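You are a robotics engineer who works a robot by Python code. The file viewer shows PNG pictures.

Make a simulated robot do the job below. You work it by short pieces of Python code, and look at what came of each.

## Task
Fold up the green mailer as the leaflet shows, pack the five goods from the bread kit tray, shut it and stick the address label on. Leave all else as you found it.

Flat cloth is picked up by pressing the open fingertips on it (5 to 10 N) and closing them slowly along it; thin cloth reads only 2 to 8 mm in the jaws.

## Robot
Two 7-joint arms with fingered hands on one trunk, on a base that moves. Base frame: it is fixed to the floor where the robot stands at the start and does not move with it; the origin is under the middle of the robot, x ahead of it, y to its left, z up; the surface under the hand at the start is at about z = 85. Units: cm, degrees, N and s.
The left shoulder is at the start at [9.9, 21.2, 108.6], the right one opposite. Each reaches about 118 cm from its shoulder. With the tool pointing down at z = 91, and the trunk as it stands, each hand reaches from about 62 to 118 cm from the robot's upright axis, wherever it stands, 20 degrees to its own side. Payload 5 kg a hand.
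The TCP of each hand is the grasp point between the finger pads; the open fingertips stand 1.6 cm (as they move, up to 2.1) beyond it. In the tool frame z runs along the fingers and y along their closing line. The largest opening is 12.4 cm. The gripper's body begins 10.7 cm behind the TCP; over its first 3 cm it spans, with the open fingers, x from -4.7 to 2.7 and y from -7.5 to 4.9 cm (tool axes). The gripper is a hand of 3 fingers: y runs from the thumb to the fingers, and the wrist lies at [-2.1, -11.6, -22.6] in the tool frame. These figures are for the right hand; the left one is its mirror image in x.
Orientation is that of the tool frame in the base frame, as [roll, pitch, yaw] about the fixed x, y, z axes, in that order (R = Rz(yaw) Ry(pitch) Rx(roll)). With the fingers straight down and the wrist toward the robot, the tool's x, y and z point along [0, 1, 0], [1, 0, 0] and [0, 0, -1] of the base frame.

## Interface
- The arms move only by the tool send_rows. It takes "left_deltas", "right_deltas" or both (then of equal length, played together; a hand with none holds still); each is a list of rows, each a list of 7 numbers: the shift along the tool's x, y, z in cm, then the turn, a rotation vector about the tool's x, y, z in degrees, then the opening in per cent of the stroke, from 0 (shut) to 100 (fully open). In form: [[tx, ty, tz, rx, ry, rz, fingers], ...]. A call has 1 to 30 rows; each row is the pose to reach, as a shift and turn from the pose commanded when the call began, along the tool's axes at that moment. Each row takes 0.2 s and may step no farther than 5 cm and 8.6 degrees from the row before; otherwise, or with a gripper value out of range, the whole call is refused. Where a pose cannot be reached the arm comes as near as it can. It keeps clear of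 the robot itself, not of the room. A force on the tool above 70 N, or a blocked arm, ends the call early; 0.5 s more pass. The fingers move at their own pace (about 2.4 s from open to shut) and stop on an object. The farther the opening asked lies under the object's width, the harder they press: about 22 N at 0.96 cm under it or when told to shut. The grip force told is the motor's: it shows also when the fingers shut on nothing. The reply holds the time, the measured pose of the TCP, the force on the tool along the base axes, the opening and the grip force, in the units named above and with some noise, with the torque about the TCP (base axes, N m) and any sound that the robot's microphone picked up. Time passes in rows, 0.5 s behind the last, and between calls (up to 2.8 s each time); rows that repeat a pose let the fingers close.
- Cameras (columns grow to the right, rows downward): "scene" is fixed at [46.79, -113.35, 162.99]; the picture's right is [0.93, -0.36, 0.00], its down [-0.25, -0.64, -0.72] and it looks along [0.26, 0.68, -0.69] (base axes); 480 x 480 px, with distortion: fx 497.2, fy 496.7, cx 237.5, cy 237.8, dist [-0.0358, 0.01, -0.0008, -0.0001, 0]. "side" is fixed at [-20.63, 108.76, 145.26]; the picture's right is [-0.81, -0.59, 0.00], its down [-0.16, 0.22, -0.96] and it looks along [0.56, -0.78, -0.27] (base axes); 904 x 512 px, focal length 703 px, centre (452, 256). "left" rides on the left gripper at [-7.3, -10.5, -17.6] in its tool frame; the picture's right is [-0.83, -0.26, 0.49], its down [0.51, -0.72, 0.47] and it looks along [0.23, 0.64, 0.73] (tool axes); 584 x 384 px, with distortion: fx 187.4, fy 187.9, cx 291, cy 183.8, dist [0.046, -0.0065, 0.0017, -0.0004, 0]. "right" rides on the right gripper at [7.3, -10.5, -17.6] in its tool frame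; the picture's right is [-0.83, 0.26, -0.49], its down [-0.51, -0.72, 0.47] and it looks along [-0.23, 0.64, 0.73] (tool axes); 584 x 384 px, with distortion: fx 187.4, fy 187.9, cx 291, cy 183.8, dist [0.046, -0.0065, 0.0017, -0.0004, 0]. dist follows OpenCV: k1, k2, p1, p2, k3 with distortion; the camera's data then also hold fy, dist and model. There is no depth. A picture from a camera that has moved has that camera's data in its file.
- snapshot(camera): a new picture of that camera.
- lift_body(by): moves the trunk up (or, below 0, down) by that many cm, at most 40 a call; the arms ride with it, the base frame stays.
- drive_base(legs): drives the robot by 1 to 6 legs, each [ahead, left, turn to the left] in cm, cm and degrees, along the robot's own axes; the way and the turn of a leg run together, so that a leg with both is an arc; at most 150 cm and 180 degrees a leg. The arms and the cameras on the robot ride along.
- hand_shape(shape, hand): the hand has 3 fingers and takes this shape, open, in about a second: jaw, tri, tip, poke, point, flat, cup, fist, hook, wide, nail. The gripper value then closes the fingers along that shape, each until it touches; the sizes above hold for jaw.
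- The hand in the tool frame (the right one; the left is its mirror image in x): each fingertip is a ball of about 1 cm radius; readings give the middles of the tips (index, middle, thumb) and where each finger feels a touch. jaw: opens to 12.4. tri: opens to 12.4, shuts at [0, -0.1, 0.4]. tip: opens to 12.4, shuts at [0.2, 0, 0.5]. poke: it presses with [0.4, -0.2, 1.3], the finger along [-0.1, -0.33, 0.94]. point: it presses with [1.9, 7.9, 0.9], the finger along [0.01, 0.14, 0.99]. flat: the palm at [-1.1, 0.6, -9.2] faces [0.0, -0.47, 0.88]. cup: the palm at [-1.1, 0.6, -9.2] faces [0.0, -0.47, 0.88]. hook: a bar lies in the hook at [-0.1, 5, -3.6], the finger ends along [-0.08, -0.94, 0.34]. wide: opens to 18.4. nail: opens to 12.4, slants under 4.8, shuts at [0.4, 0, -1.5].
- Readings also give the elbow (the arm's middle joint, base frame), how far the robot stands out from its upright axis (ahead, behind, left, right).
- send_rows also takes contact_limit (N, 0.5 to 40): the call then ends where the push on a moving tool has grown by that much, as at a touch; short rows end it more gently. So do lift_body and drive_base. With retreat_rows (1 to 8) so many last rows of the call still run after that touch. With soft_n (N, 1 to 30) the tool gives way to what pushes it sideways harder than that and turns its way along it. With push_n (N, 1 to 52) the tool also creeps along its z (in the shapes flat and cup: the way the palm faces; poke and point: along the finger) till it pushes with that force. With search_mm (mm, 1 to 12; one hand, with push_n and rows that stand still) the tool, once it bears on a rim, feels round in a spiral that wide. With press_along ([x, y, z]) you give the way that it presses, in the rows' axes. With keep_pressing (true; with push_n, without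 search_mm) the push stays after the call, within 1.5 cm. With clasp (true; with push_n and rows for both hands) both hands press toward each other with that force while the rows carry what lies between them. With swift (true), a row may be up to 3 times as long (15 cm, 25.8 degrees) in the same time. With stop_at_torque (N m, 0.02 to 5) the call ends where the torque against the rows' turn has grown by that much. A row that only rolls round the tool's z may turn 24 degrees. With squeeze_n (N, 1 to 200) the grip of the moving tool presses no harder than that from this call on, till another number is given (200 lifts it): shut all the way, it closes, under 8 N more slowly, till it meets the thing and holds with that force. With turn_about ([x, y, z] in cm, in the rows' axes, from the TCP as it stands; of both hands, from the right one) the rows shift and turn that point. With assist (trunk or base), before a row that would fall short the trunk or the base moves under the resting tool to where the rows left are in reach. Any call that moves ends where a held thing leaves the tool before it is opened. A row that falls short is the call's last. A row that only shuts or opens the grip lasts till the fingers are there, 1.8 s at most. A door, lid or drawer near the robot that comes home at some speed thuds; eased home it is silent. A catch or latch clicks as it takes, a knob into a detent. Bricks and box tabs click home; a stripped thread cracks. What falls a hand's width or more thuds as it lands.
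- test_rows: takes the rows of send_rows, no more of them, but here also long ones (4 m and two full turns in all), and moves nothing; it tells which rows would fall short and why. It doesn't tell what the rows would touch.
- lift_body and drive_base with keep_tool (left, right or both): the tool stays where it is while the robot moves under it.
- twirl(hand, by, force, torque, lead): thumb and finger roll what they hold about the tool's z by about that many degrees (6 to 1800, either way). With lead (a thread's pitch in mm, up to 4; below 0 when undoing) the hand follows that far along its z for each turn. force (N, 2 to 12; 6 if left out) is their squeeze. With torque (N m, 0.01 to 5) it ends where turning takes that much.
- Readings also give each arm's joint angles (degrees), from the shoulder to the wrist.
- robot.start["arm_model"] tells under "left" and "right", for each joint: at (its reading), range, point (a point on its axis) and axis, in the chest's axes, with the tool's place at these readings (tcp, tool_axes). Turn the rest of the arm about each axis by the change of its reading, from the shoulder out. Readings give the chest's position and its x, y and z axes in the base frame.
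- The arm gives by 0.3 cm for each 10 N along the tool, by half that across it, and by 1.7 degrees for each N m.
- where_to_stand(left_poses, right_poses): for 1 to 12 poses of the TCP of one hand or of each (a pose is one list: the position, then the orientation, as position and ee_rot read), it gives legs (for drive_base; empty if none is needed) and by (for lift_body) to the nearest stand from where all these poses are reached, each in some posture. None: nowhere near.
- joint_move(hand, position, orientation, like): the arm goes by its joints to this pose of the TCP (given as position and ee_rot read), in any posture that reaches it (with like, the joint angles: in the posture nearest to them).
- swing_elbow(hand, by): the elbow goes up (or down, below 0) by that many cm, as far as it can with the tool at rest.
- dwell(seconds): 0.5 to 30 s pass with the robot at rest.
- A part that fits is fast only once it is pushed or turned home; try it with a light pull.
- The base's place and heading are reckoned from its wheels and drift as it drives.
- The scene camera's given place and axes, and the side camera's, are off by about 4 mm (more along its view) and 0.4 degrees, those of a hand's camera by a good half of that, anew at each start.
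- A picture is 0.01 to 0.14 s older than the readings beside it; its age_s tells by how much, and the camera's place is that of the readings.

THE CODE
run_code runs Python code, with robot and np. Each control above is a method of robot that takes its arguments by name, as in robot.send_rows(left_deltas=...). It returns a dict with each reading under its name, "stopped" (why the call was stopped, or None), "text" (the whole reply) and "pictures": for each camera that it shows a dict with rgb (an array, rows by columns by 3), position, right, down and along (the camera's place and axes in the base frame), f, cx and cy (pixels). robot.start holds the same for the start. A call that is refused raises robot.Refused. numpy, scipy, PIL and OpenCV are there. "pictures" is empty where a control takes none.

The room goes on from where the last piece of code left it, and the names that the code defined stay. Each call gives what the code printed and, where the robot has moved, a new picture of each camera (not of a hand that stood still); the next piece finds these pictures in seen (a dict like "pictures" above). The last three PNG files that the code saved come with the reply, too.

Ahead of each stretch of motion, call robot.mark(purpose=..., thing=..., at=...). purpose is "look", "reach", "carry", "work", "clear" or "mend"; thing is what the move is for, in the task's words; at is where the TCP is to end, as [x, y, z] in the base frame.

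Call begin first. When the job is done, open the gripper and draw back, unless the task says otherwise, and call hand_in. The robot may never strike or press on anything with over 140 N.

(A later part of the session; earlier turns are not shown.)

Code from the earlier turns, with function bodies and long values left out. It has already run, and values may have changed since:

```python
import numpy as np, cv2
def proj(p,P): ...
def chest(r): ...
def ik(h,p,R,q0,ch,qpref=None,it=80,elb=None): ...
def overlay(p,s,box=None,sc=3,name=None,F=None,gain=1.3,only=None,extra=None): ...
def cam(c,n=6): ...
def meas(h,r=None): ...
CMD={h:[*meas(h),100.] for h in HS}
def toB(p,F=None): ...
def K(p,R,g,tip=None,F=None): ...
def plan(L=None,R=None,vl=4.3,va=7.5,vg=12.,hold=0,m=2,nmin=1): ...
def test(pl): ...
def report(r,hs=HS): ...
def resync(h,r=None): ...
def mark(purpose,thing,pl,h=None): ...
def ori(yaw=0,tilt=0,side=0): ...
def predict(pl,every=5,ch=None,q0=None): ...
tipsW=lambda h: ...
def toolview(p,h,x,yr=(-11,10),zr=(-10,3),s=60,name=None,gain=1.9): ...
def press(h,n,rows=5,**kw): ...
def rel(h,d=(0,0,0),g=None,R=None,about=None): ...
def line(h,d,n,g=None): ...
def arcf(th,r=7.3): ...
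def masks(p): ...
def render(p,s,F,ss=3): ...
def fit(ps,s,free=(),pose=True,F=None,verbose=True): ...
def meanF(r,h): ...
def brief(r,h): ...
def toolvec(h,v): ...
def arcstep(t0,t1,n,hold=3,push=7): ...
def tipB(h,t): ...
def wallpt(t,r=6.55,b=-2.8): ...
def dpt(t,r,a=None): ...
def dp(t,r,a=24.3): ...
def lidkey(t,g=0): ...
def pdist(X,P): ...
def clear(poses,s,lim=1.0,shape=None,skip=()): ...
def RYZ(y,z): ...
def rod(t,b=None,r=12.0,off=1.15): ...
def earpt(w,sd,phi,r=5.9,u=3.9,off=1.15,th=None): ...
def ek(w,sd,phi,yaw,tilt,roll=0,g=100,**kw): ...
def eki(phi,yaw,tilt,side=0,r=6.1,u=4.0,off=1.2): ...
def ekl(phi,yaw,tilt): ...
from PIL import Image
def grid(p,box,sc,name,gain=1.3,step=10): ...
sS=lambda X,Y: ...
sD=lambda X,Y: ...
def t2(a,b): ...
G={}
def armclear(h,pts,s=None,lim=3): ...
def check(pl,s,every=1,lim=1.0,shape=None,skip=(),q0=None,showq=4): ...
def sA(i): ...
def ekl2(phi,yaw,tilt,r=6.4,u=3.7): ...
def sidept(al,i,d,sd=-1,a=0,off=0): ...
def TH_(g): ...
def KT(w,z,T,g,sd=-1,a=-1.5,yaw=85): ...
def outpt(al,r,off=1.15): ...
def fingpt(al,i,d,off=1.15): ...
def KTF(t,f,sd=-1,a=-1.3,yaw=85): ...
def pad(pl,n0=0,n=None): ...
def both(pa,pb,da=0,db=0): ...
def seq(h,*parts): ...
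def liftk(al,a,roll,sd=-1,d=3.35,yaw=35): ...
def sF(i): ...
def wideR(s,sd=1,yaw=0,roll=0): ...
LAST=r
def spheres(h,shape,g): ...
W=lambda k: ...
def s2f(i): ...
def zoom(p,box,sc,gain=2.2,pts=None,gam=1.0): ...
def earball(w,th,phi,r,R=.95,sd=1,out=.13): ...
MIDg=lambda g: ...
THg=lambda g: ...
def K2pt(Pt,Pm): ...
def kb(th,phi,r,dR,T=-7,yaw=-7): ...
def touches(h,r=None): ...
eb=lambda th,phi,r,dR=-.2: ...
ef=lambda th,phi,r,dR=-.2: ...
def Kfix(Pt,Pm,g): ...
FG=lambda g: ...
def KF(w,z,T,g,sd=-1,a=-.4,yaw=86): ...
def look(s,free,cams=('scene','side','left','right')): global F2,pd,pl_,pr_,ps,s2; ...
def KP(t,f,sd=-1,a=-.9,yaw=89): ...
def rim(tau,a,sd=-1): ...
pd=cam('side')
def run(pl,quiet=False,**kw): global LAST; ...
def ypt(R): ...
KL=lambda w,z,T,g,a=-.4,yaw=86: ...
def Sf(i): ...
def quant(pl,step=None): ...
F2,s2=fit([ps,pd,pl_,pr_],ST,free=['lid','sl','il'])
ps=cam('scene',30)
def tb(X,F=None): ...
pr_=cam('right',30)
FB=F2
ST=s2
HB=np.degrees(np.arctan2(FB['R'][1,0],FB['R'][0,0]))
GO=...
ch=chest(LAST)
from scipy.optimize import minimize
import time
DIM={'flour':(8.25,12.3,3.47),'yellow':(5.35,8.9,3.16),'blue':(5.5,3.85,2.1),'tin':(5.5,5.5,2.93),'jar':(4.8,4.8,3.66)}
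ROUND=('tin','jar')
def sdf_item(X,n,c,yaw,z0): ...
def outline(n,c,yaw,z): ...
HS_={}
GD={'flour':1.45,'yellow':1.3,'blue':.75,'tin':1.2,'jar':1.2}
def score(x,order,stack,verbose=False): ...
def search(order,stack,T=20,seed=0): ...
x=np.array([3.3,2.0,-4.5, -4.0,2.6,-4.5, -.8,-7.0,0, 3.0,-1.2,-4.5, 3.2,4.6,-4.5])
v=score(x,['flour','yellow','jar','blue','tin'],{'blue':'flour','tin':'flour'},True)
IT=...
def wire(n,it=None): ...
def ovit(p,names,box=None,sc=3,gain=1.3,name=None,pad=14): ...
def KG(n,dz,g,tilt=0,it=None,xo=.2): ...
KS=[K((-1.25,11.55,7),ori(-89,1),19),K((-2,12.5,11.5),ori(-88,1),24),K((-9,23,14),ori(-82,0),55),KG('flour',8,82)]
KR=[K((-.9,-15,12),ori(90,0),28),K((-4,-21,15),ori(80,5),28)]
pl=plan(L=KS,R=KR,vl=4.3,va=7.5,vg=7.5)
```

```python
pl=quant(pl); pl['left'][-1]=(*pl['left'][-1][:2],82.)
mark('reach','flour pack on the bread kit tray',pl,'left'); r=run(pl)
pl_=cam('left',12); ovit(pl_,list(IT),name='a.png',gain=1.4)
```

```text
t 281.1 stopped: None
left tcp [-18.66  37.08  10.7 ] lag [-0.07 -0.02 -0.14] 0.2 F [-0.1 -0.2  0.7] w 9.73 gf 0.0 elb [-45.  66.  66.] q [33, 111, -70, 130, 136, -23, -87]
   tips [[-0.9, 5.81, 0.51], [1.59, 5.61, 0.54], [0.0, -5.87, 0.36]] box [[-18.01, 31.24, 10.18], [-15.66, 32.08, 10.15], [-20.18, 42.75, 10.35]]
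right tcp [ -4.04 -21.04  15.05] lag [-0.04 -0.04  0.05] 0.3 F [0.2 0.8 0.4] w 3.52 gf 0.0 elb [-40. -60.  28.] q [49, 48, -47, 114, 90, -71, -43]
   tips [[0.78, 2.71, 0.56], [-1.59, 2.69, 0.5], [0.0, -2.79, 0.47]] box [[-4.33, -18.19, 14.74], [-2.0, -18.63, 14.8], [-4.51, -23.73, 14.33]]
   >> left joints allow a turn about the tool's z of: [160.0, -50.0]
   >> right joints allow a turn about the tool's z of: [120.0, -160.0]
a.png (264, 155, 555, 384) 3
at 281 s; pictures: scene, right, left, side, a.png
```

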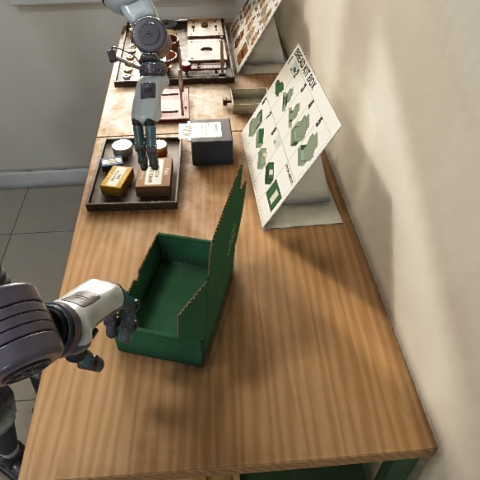

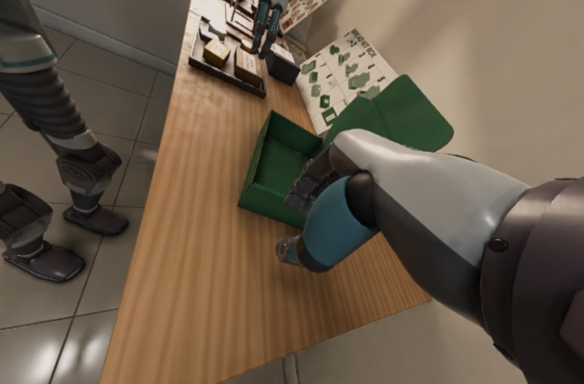

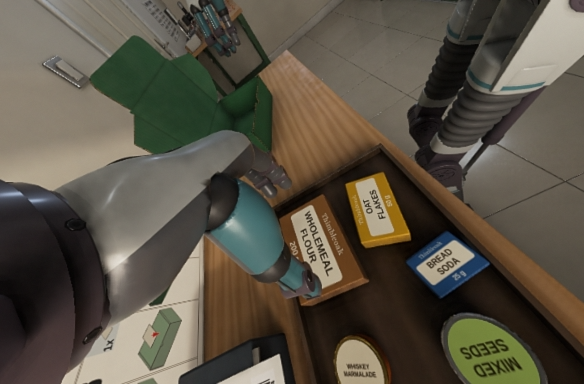

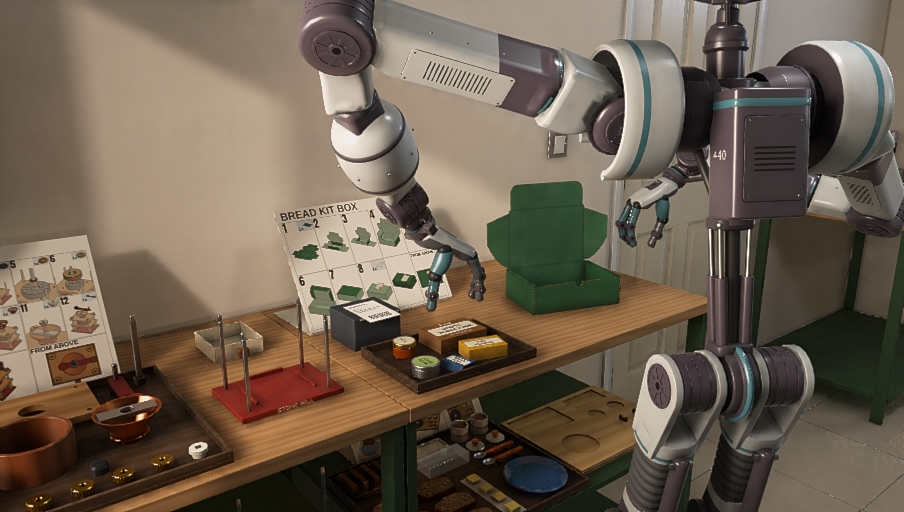

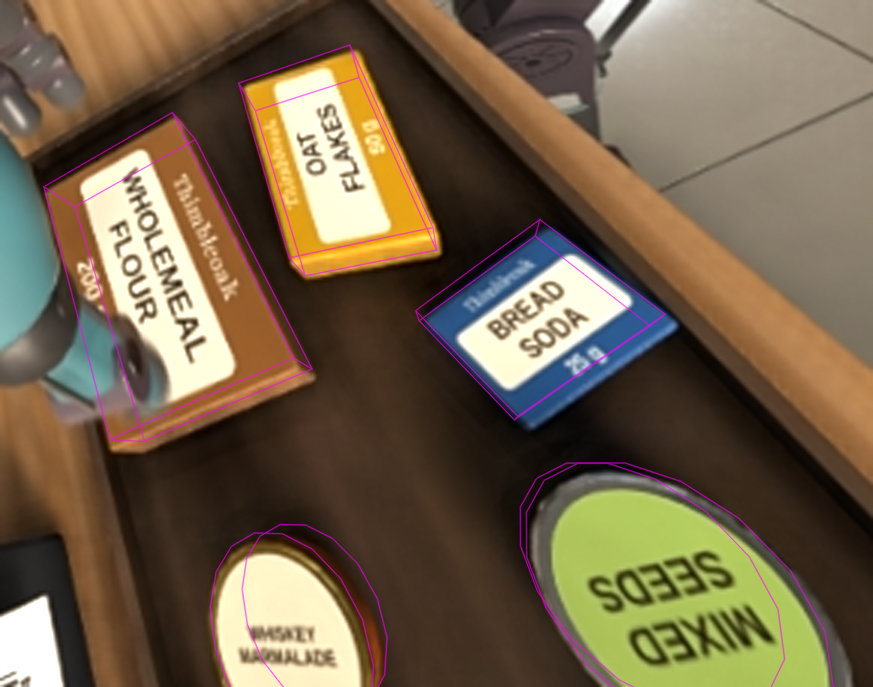

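```python
s=robot.snapshot(camera='left'); print(s.keys()); print(s['text'])
print([round(k[2],1) for k in pl['left']])
print(robot.test_rows(left_deltas=[[0,0,0,0,0,0,82]])['text'])
```

```text
dict_keys(['stopped', 'text', 'taken', 'pictures'])
taken
[19.0, 19.0, 22.4, 29.4, 36.5, 43.5, 50.6, 57.6, 64.6, 71.0, 76.7, 80.3, 82.0]
every row is in reach
left fingertips at the last pose, as now bent (base frame): [[60.2, -16.1, 95.9], [62.5, -17.1, 95.9], [66.5, -0.5, 96.1]]
at 282 s; pictures: scene, left, side
```

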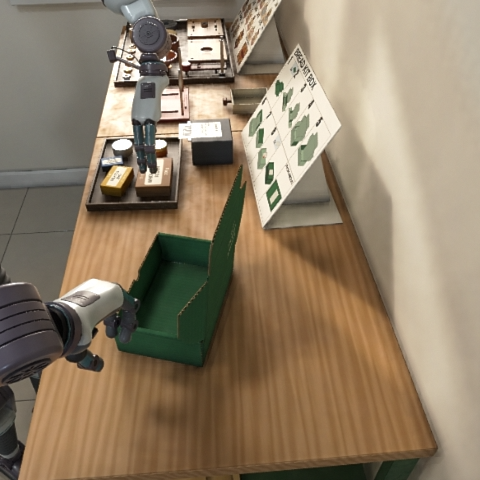

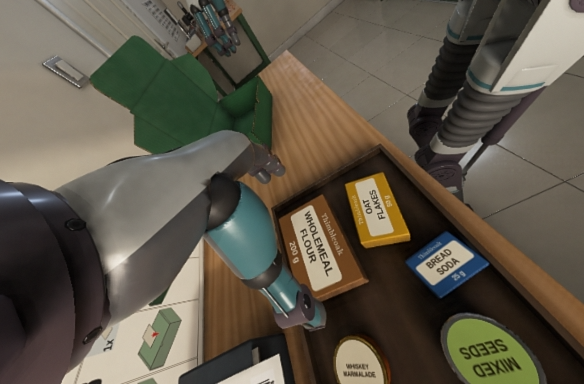

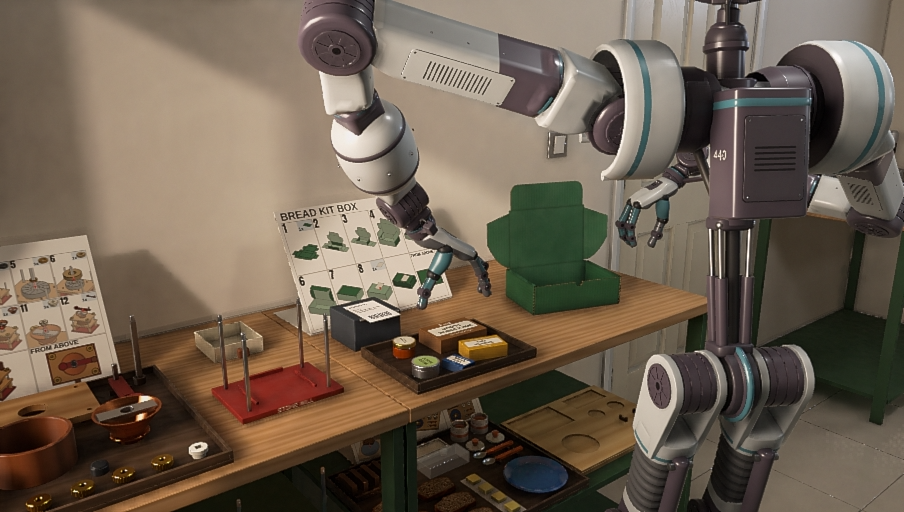

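```python
pl_=cam('left',12); ps=cam('scene',12); pd=cam('side',12)
from scipy.ndimage import map_coordinates, gaussian_filter
def edgefit(n,pics,z0=None,fitz=True,fitdim=False):
    c,zb,y=IT[n]; w,l,h=DIM[n]; zt=zb+h
    ims=[gaussian_filter(np.sqrt(p['rgb'].astype(float)),(.6,.6,0)) for p in pics]
    def pts(x):
        cc=c+x[:2]; t=np.radians(y+x[2]*5); ww=w+(x[4] if fitdim else 0); ll=l+(x[5] if fitdim else 0)
        if n in ROUND: u=np.linspace(0,6.283,48,endpoint=False); N=np.c_[np.cos(u),np.sin(u)]; P=N*ww/2
        else:
            u=np.linspace(-.85,.85,12); o=u*0
            P=np.vstack([np.c_[u,o-1],np.c_[o+1,u],np.c_[u,o+1],np.c_[o-1,u]])*[ll/2,ww/2]; N=np.vstack([np.c_[o,o-1],np.c_[o+1,o],np.c_[o,o+1],np.c_[o-1,o]])
            Rm=np.array([[np.cos(t),np.sin(t)],[-np.sin(t),np.cos(t)]]); P=P@Rm; N=N@Rm
        z=zt+(x[3] if fitz else 0); return np.c_[P+cc,np.full(len(P),z)],np.c_[N,np.zeros(len(P))]
    def cost(x):
        P,N=pts(x); s=0
        for p,im in zip(pics,ims):
            a=proj(p,P); d=proj(p,P+N*.05)-a; d/=np.linalg.norm(d,axis=1)[:,None]; H,Wd=im.shape[:2]
            g=np.array([map_coordinates(im[...,k],(a+d*.6)[:,::-1].T,order=3,mode='nearest',prefilter=False)-map_coordinates(im[...,k],(a-d*.6)[:,::-1].T,order=3,mode='nearest',prefilter=False) for k in range(3)])
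            s-=np.sqrt(np.linalg.norm(g,axis=0)*((a[:,0]>1)&(a[:,0]<Wd-2)&(a[:,1]>1)&(a[:,1]<H-2))+.05).mean()
        return s+.02*(x**2).sum()
    r=min((minimize(cost,np.r_[np.random.default_rng(i).normal(0,.15,2)*(i>0),0,0,0,0],method='Powell',bounds=[(-.9,.9)]*6) for i in range(3)),key=lambda r:r.fun)
    print(n,r.x.round(2),round(r.fun,2)); return r.x
for n in IT: 
    x1=edgefit(n,[pl_],fitz=False); x2=edgefit(n,[pl_,pd,ps],fitdim=True)
Image.fromarray(zoom(pl_,(264,155,555,384),4,1.4)).save('a.png')
```

```text
flour [ 0.07  0.27 -0.02 -0.   -0.   -0.  ] -1.49
flour [ 0.07  0.24 -0.01 -0.03  0.13  0.01] -4.3
yellow [ 0.01  0.27 -0.17 -0.   -0.   -0.  ] -1.85
yellow [-0.07  0.08 -0.16 -0.06  0.09 -0.42] -5.7
blue [ 0.08  0.42  0.08 -0.   -0.   -0.  ] -1.76
blue [ 0.06  0.38  0.07 -0.09  0.02  0.12] -5.32
tin [ 0.09  0.28 -0.   -0.   -0.    0.  ] -1.22
tin [ 0.07  0.28 -0.   -0.1   0.04 -0.  ] -5.17
jar [ 0.24  0.18 -0.   -0.   -0.   -0.  ] -1.03
jar [ 0.24 -0.05 -0.   -0.07 -0.31 -0.  ] -5.05
at 282 s; pictures: a.png
```

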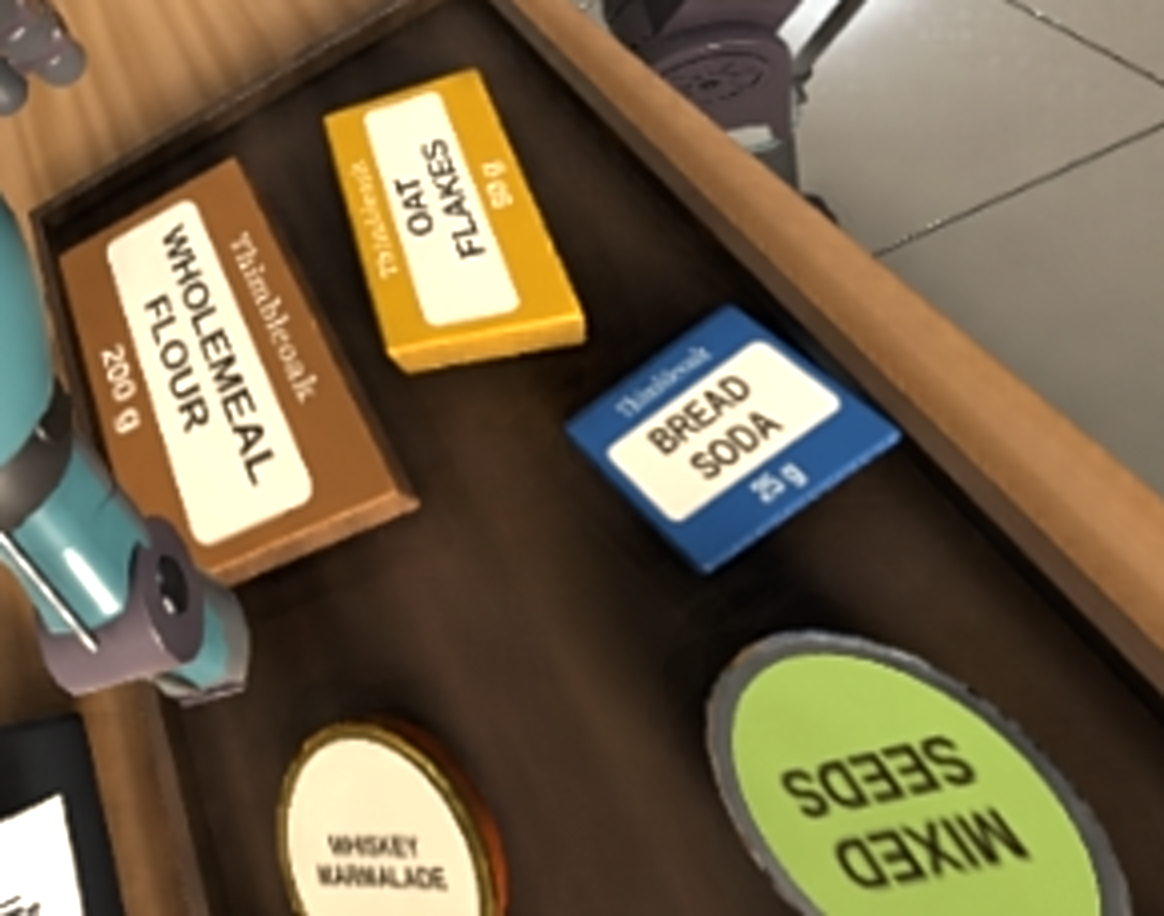

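```python
IT['flour'][0]=IT['flour'][0]+[.07,.26]; IT['yellow'][0]=IT['yellow'][0]+[0,.25]; IT['yellow'][2]-=.8; IT['blue'][0]=IT['blue'][0]+[.08,.4]; IT['blue'][2]+=.4; IT['tin'][0]=IT['tin'][0]+[.08,.28]; IT['jar'][0]=IT['jar'][0]+[.24,.15]
c,z0,y=IT['flour']; d=np.array([np.cos(np.radians(y)),np.sin(np.radians(y))]); e=np.array([-d[1],d[0]])
box=(264,160,374,240); im=zoom(pl_,box,10,2.6)
for k,col in ((9,(255,0,255)),(9.5,(0,255,255)),(10,(255,255,0)),(10.5,(0,255,0))):
    for s_ in (-4,-2,0,2,4):
        uv=(proj(pl_,np.r_[c+d*k+e*s_,87.2])-box[:2]+.5)*10-.5; cv2.circle(im,tuple(np.round(uv).astype(int)),3,col,-1)
Image.fromarray(im).save('a.png')
```

```text
at 282 s; pictures: a.png
```

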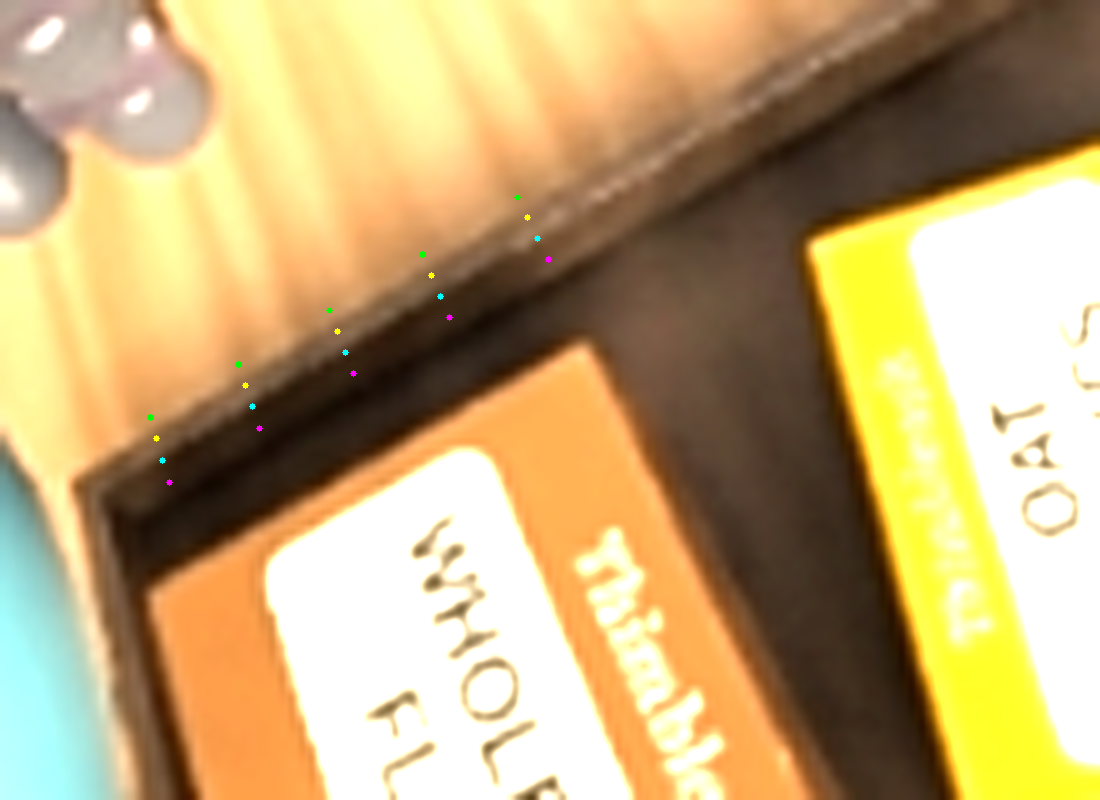

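```python
pl=plan(L=[KG('flour',3,77),KG('flour',0,77)],vl=2.2,vg=5)
pl={'left':[(p,R,77.) for p,R,g in pl['left']]}
mark('reach','flour pack',pl); r=run(pl,quiet=True); print(r['left_wrist_force'],r['left_width'],r['stopped'],r.get('left_touch'))
if np.linalg.norm(r['left_wrist_force'])<3.5 and not r['stopped']:
    pl={'left':[(*CMD['left'][:2],55.)]*2}; r=run(pl,squeeze_n=12); touches('left')
```

```text
[-0.5, 0.2, 0.0] 14.18 None None
t 285.0 stopped: None
left tcp [-18.75  37.29   2.86] lag [-0.07 -0.07  0.02] 0.5 F [1.1 0.3 6.1] w 12.28 gf 11.6 elb [-41.  66.  60.] q [30, 103, -74, 124, 131, -19, -88]
   tips [[-0.89, 7.49, 0.2], [1.57, 6.92, 0.5], [-0.02, -7.75, 0.04]] box [[-17.64, 29.83, 2.6], [-15.42, 31.03, 2.3], [-20.79, 44.76, 2.89]]
right tcp [ -4.05 -21.21  14.88] lag [-0.05 -0.21 -0.12] 0.3 F [ 0.1 -0.4 -0.3] w 3.52 gf 0.1 elb [-40. -60.  28.] q [49, 48, -47, 114, 90, -71, -43]
   tips [[0.78, 2.71, 0.56], [-1.59, 2.69, 0.5], [0.0, -2.79, 0.47]] box [[-4.35, -18.37, 14.56], [-2.02, -18.8, 14.63], [-4.52, -23.91, 14.16]]
   >> left_mean force: [-0.14, 0.13, 2.28]
   >> left_touch: [[-1.01, 6.05, -1.24], [1.65, 6.11, 0.55], [-0.11, -6.44, -1.14]]
   >> right_mean force: [-0.07, 0.01, 0.17]
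   >> left joints allow a turn about the tool's z of: [160.0, -70.0]
idx ball [-17.64  29.83   2.6 ] touch-ball [-0.49  1.35  1.45]
mid ball [-15.42  31.03   2.3 ] touch-ball [-0.14  0.8  -0.04]
th ball [-20.79  44.76   2.89] touch-ball [ 0.26 -1.3   1.17]
meanF [-0.19  0.03  2.28]
at 285 s; pictures: scene, left, side
```

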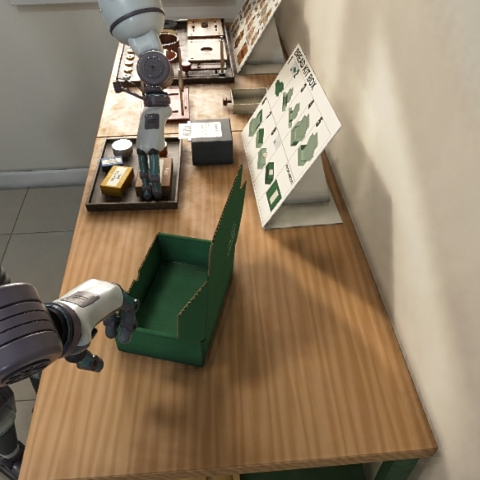

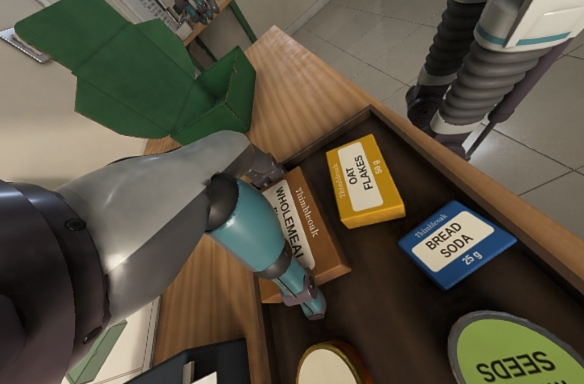

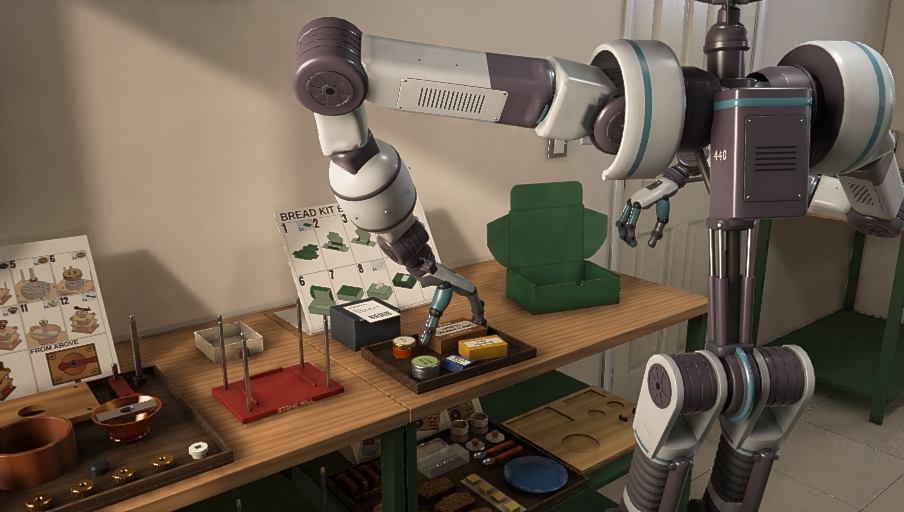

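```python
p0,R0,g0=CMD['left']; Z0=meas('left')[0][2]
pl=plan(L=[(p0+[0,0,2],R0,g0)],vl=.7,hold=0)
mark('carry','flour pack',pl); r=run(pl); touches('left')
pl_=cam('left',8); pd=cam('side',8)
it0=list(IT['flour']); IT['flour']=[it0[0],it0[1]+meas('left')[0][2]-Z0,it0[2]]
ovit(pl_,['flour'],name='a.png',gain=1.5); ovit(pd,['flour'],name='b.png',gain=1.5)
```

```text
t 286.5 stopped: None
left tcp [-18.66  37.4    4.69] lag [ 0.01  0.04 -0.15] 0.3 F [ 0.6 -0.1 -2.5] w 12.28 gf 12.0 elb [-42.  67.  61.] q [32, 105, -74, 126, 133, -20, -88]
   tips [[-0.89, 7.35, 0.35], [1.57, 6.92, 0.5], [0.0, -7.56, 0.02]] box [[-17.61, 30.07, 4.33], [-15.35, 31.13, 4.17], [-20.63, 44.7, 4.68]]
right tcp [ -4.16 -20.95  15.  ] lag [-0.16  0.05  0.  ] 0.3 F [-0.  -0.1 -0.2] w 3.52 gf 0.0 elb [-40. -60.  28.] q [49, 48, -47, 114, 90, -71, -43]
   tips [[0.78, 2.71, 0.56], [-1.59, 2.69, 0.5], [0.0, -2.79, 0.47]] box [[-4.46, -18.11, 14.68], [-2.12, -18.53, 14.75], [-4.62, -23.64, 14.28]]
   >> left_touch: [[-0.94, 6.24, -0.75], [1.67, 6.09, 0.44], [-0.04, -6.33, -1.0]]
   >> left joints allow a turn about the tool's z of: [160.0, -70.0]
idx ball [-17.61  30.07   4.33] touch-ball [-0.33  1.06  1.1 ]
mid ball [-15.35  31.13   4.17] touch-ball [-0.12  0.83  0.06]
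th ball [-20.63  44.7    4.68] touch-ball [ 0.29 -1.2   1.02]
meanF None
a.png (232, 150, 365, 314) 5
b.png (403, 295, 499, 361) 9
at 286 s; pictures: scene, left, side, a.png, b.png
```

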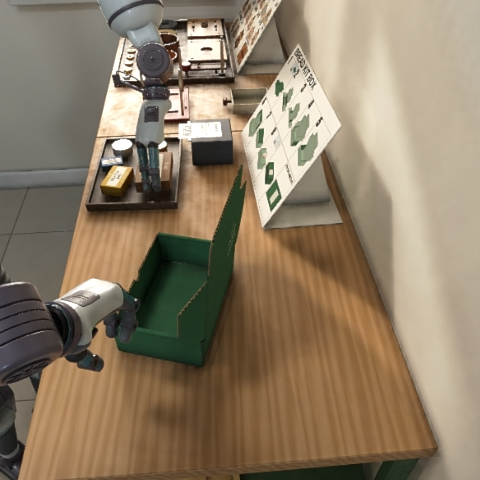

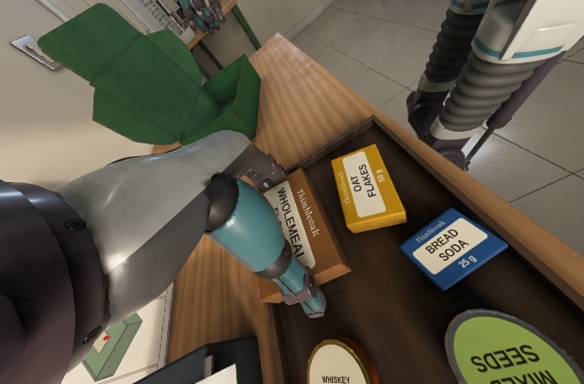

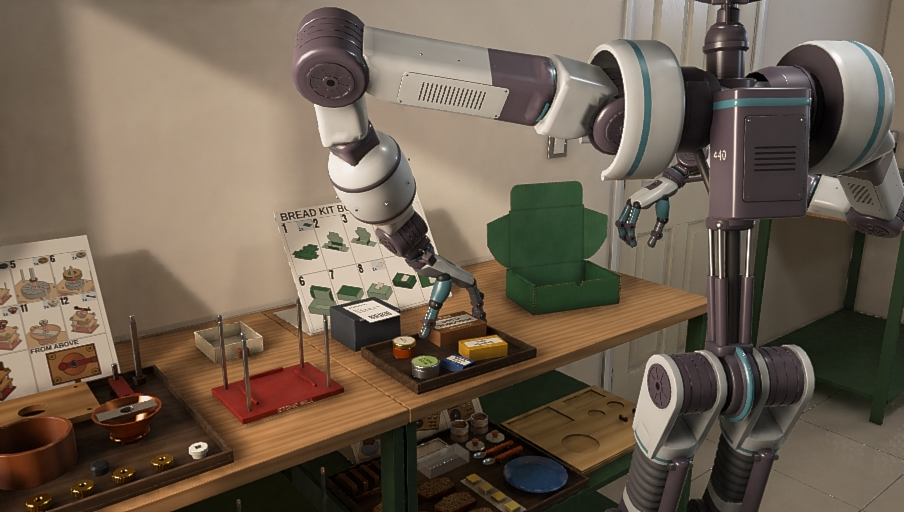

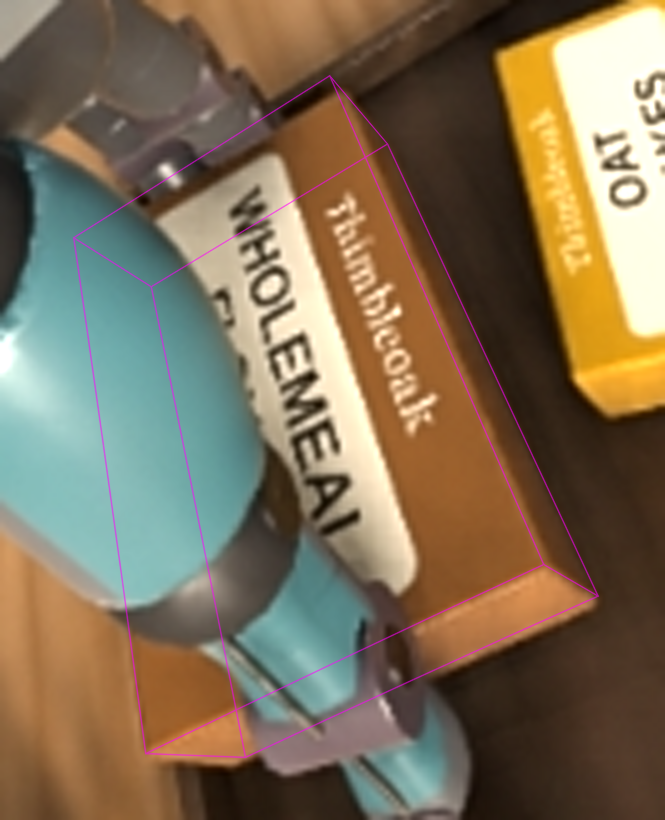

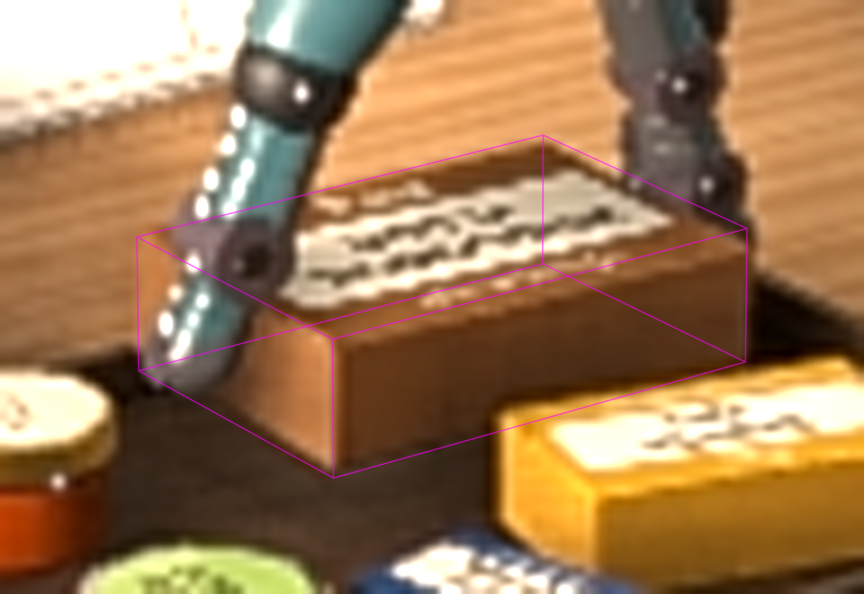

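```python
def KB(a,b,z,yaw,g,xo=.2,yo=0): return K((a,b,z),ori(yaw,0),g,tip=(xo,yo,0))
g0=CMD['left'][2]
KS=[KB(-17.5,35.5,8.5,-76,g0),KB(-11,24,12,-81,g0),KB(-2.5,9,12.3,-87,g0),KB(2.2,1.8,11.2,-90,g0)]
pl=plan(L=KS,vl=3.4,va=6,m=3)
q=check(pl,ST,2,1.0,showq=4,shape={'left':'wide','right':'jaw'})
mark('carry','flour pack into the mailer',pl); r=run(pl); touches('left')
```

```text
0  l[-18.5  37.1   5.6] g55  q[32, 106, -73, 127, 132, -20, -87] elb[-42.  67.  62.] idxtip/goods:0.1 | 
2  l[-17.4  34.9   8.9] g55  | 
4  l[-14.3  29.3  11.2] g55  q[22, 103, -51, 132, 114, -26, -60] elb[-39.  66.  61.] | 
6  l[-10.9  23.5  12. ] g55  | 
8  l[-7.7 17.6 12.2] g55  q[25, 77, -35, 129, 89, -51, -35] elb[-34.  64.  41.] | 
10  l[-4.3 11.7 12.3] g55  | 
12  l[-0.8  6.  12. ] g55  q[40, 55, -41, 119, 80, -68, -31] elb[-24.  53.  28.] | 
14  l[ 1.5  2.5 11.3] g55  | 
15  l[ 2.   1.8 11.2] g55 l.arm0/tuck:2.9 q[44, 48, -44, 114, 78, -71, -32] elb[-21.  49.  26.] | 
t 290.1 stopped: None
left tcp [ 2.04  1.74 11.09] lag [ 0.04 -0.06 -0.11] 0.2 F [-0.6 -0.3 -2.3] w 12.36 gf 12.1 elb [-21.  49.  26.] q [45, 49, -45, 114, 79, -70, -33]
   tips [[-0.89, 7.35, 0.35], [1.57, 6.92, 0.5], [0.0, -7.56, 0.02]] box [[1.12, -5.6, 10.73], [3.58, -5.18, 10.58], [2.07, 9.3, 11.08]]
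right tcp [ -4.14 -20.97  14.99] lag [-0.14  0.03 -0.01] 0.3 F [-0.6  0.4  0. ] w 3.52 gf 0.2 elb [-40. -60.  28.] q [49, 48, -47, 114, 90, -71, -43]
   tips [[0.78, 2.71, 0.56], [-1.59, 2.69, 0.5], [0.0, -2.79, 0.47]] box [[-4.44, -18.13, 14.67], [-2.11, -18.56, 14.74], [-4.6, -23.67, 14.27]]
   >> left_touch: [[-0.86, 6.16, -0.65], [1.58, 6.19, 0.55], [-0.16, -6.24, -1.05]]
   >> left joints allow a turn about the tool's z of: [170.0, -110.0]
idx ball [ 1.12 -5.6  10.73] touch-ball [0.03 1.19 1.  ]
mid ball [ 3.58 -5.18 10.58] touch-ball [ 0.01  0.73 -0.05]
th ball [ 2.07  9.3  11.08] touch-ball [-0.17 -1.32  1.07]
meanF None
at 290 s; pictures: scene, left, side
```

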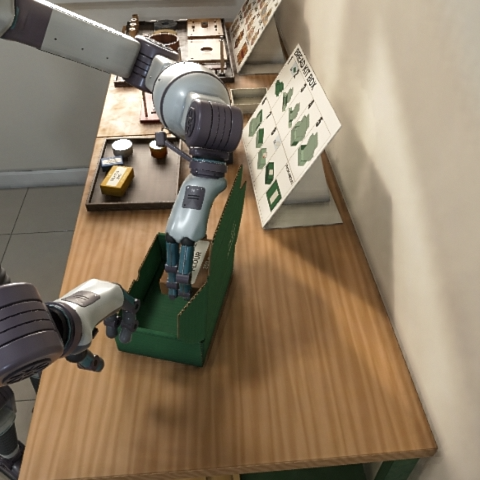

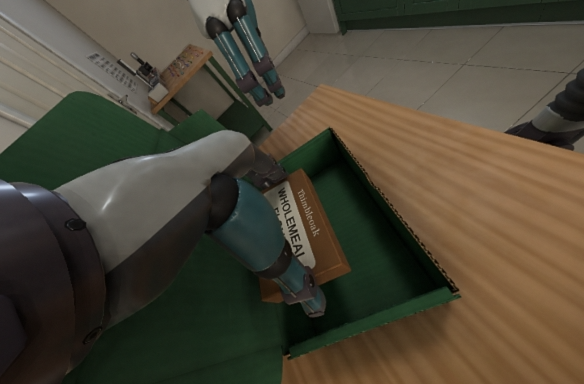

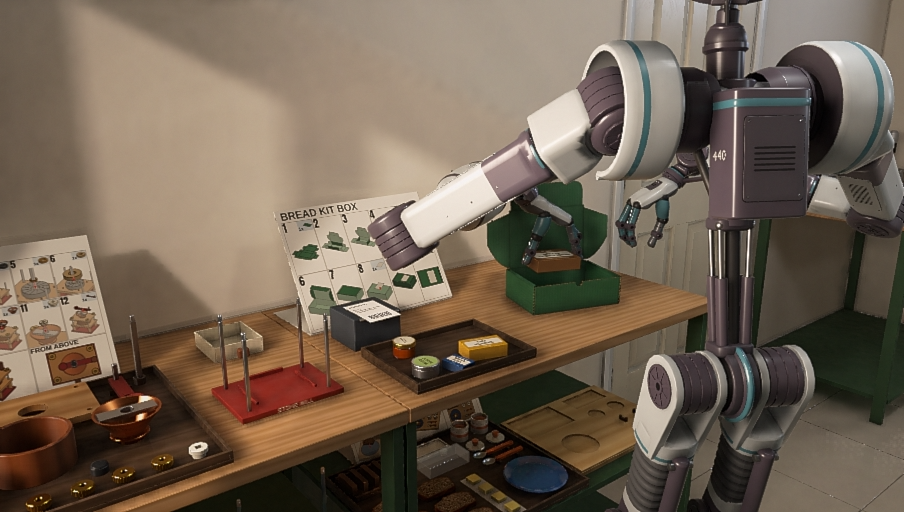

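```python
look(ST,['lid','dr','dl','tuck','f','b'])
F3,s3=fit([ps,pd,pl_,pr_],dict(ST,f=90,b=90),free=['lid','dr','dl','tuck'])
p,R=meas('left'); IT['flour']=[(p+R@[.2,-.05,0])[:2],p[2]-2.55,HB-90]
overlay(pl_,s3,(230,90,480,384),4,'a.png',F=F3,gain=1.8,only=('base','f','b','sl','tl','il','sr','tr','ir'))
ovit(pl_,['flour'],name='b.png',gain=1.5)
for side in (0,4):
    pl={'left':[K((3.3,1.8,2.65),ori(-90,0,side),g0,tip=(.2,0,0))]}; check(pl,s3,1,1.5)
```

```text
shift [-0.06  0.03] turn -0.26 {'lid': np.float64(-3.7), 'dr': np.float64(54.9), 'dl': np.float64(-1.7), 'tuck': np.float64(-6.6), 'f': np.float64(89.9), 'b': np.float64(89.5)} cost 11306
shift [-0.01  0.03] turn -0.09 {'lid': np.float64(-4.1), 'dr': np.float64(54.0), 'dl': np.float64(-2.6), 'tuck': np.float64(-7.0)} cost 11325
b.png (233, 151, 366, 315) 5
0  l[3.1 1.8 2.7] g55 l.arm0/lid:-0.5 l.arm0/tuck:-0.5 l.arm0/dl:-0.3 q[41, 46, -47, 107, 76, -65, -39] elb[-22.  48.  24.] | l.idxtip/base:1.0 l.wrist/lid:-0.6 l.wrist/tuck:-0.6 l.wrist/dl:-0.4 l.idxtip/table:1.3
0  l[3.1 1.8 2.6] g55 l.arm0/lid:0.8 l.arm0/tuck:0.8 l.arm0/dl:1.0 q[39, 47, -47, 109, 73, -62, -39] elb[-23.  49.  24.] | l.idxtip/base:0.9 l.wrist/lid:0.7 l.wrist/tuck:0.7 l.wrist/dl:0.9 l.idxtip/table:1.2
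at 290 s; pictures: a.png, b.png
```

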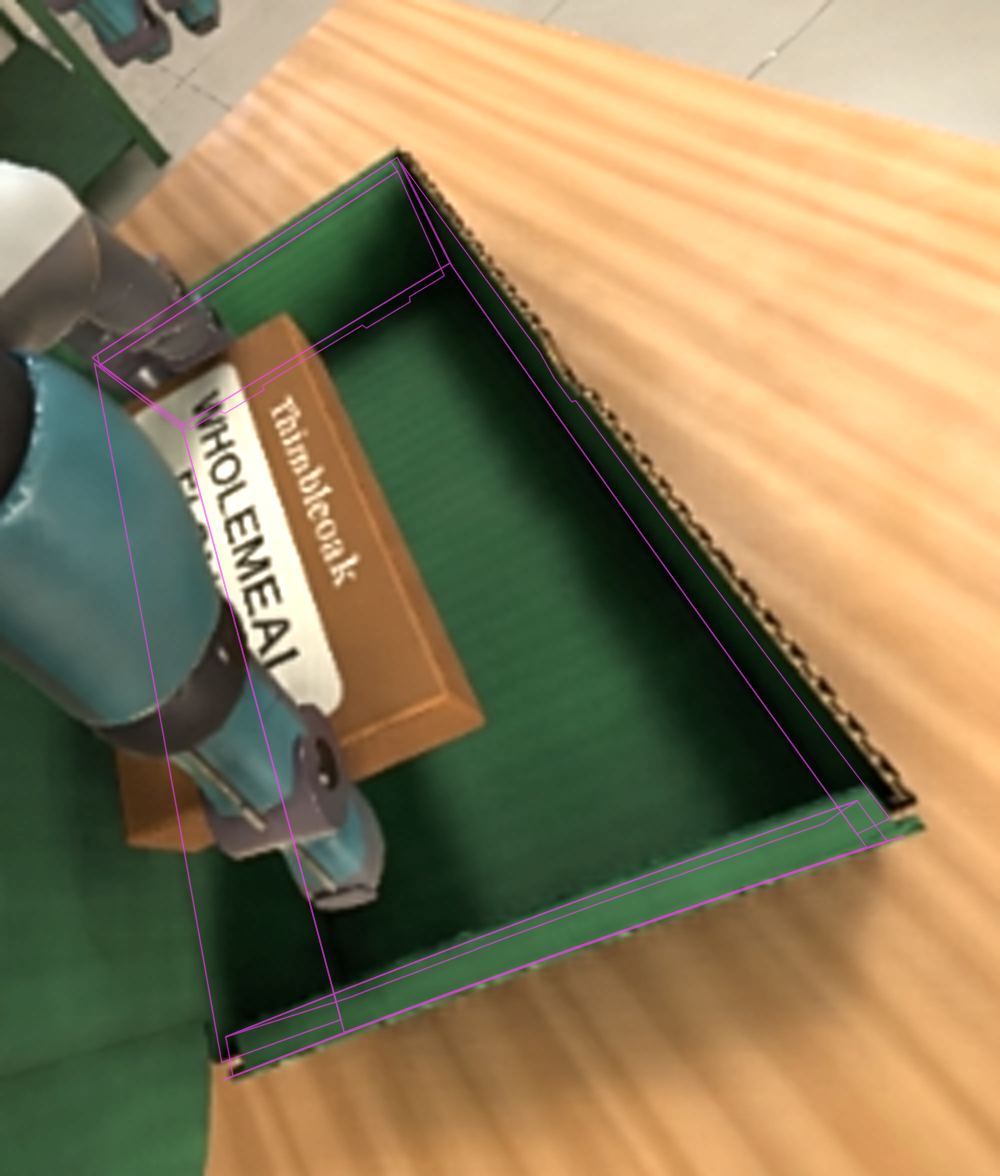

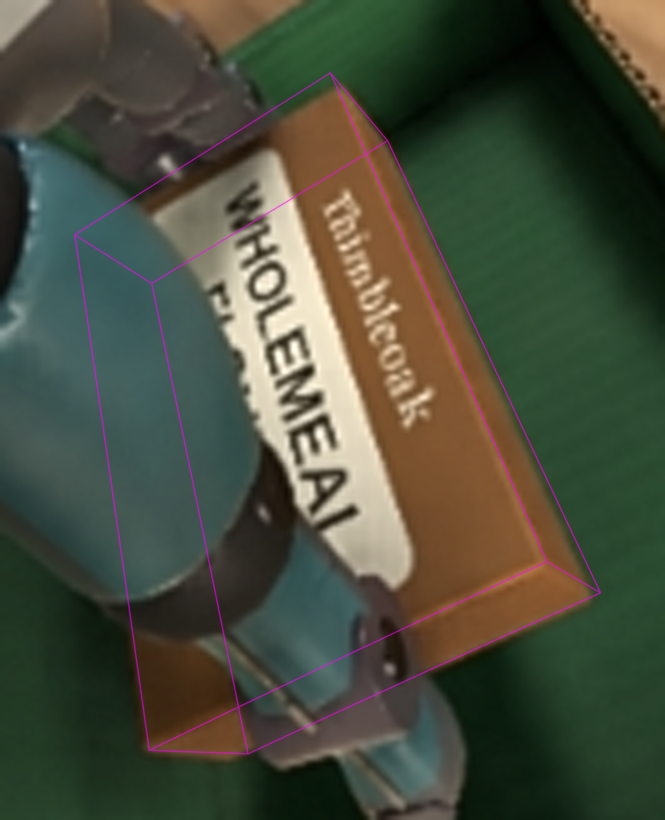

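```python
ST.update(f=90,b=90,lid=-4.2,dr=25.5,dl=-2,tuck=-6.5)
F3,s3=fit([pl_],ST,free=[]); F4,s4=fit([pr_],ST,free=[]); F5,s5=fit([ps,pd],ST,free=[])
overlay(pl_,ST,(230,90,480,384),4,'a.png',F=F3,gain=1.8,only=('base','f','b','sl','tl','il','sr','tr','ir'))
overlay(pr_,ST,(220,60,470,260),4,'b.png',F=F4,gain=1.8)
```

```text
shift [-0.08  0.05] turn -0.21 {} cost 9017
shift [ 0.14 -0.07] turn -0.43 {} cost 891
shift [-0.01 -0.29] turn -0.14 {} cost 1410
at 290 s; pictures: a.png, b.png
```

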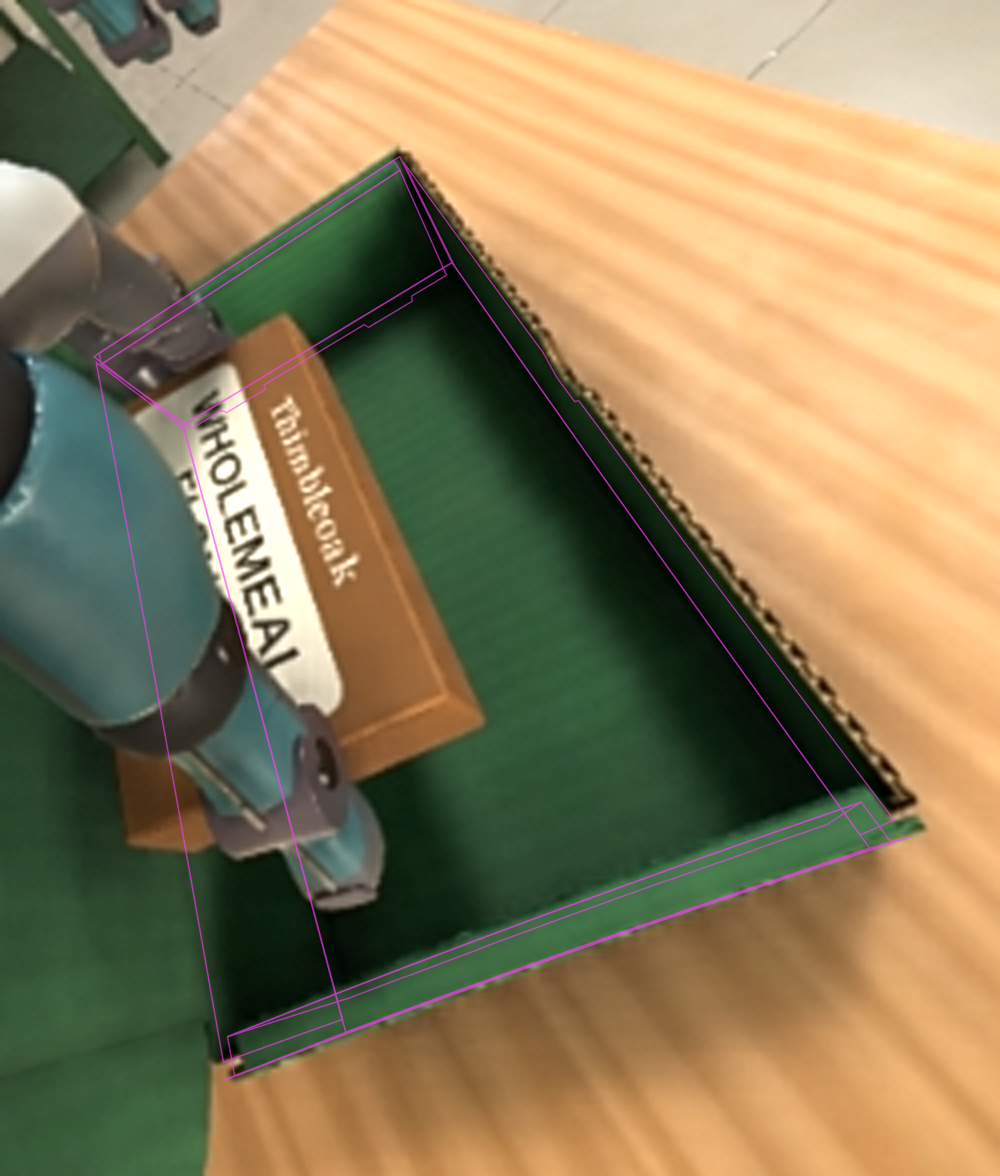

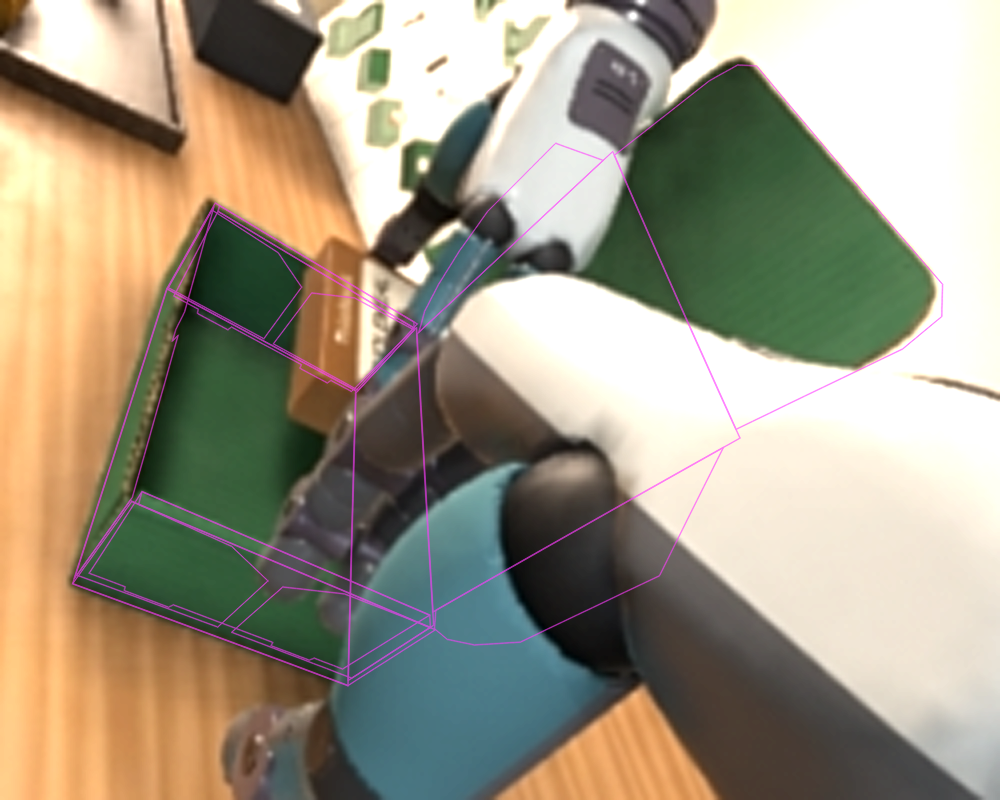

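```python
FB=F3
KS=[K((2.7,1.8,7.5),ori(-90,0,3),g0,tip=(.2,0,0)),K((3.15,1.8,4.0),ori(-90,0,3.5),g0,tip=(.2,0,0))]
pl=plan(L=KS,vl=2.0); mark('carry','flour pack into the mailer',{'left':[K((3.15,1.8,2.7),ori(-90,0,3.5),g0,tip=(.2,0,0))]}); r=run(pl,quiet=True); print(r['left_wrist_force'],r['stopped'])
pl=plan(L=[K((3.2,1.8,2.4),ori(-90,0,3),g0,tip=(.2,0,0))],vl=.4,m=1); r=run(pl,contact_limit=4); touches('left')
```

```text
[0.8, 0.4, -2.7] None
t 293.2 stopped: stopped in row 5 (left hand): the force on the tool changed by as much as was asked; the commanded pose now lies on the row's line, as far along as the tool got
left tcp [3.   1.89 3.01] lag [ 0.   -0.03 -0.03] 0.0 F [-0.  -1.8 -0.9] w 12.37 gf 12.2 elb [-23.  49.  24.] q [40, 47, -47, 109, 74, -63, -39]
   tips [[-0.76, 7.25, 0.28], [1.48, 6.86, 0.62], [0.0, -7.56, 0.02]] box [[2.29, -5.37, 2.73], [4.54, -4.97, 2.51], [2.96, 9.45, 2.95]]
right tcp [ -4.   -21.04  14.97] lag [-0.16  0.02 -0.03] 0.3 F [0.3 0.2 0.5] w 3.52 gf 0.1 elb [-40. -60.  28.] q [49, 48, -47, 114, 90, -71, -43]
   tips [[0.78, 2.71, 0.56], [-1.59, 2.69, 0.5], [0.0, -2.79, 0.47]] box [[-4.31, -18.2, 14.65], [-1.98, -18.62, 14.72], [-4.46, -23.74, 14.25]]
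   >> left_touch: [[-0.9, 6.21, -0.6], [1.5, 6.06, 0.53], [-0.1, -6.29, -0.96]]
   >> left joints allow a turn about the tool's z of: [170.0, -180.0]
   >> stopped in row 5 (left hand): the force on the tool changed by as much as was asked; the commanded pose now lies on the row's line, as far along as the tool got
idx ball [ 2.29 -5.37  2.73] touch-ball [-0.19  1.04  0.87]
mid ball [ 4.54 -4.97  2.51] touch-ball [0.01 0.8  0.09]
th ball [2.96 9.45 2.95] touch-ball [-0.15 -1.27  0.98]
meanF None
at 293 s; pictures: scene, left, side
```

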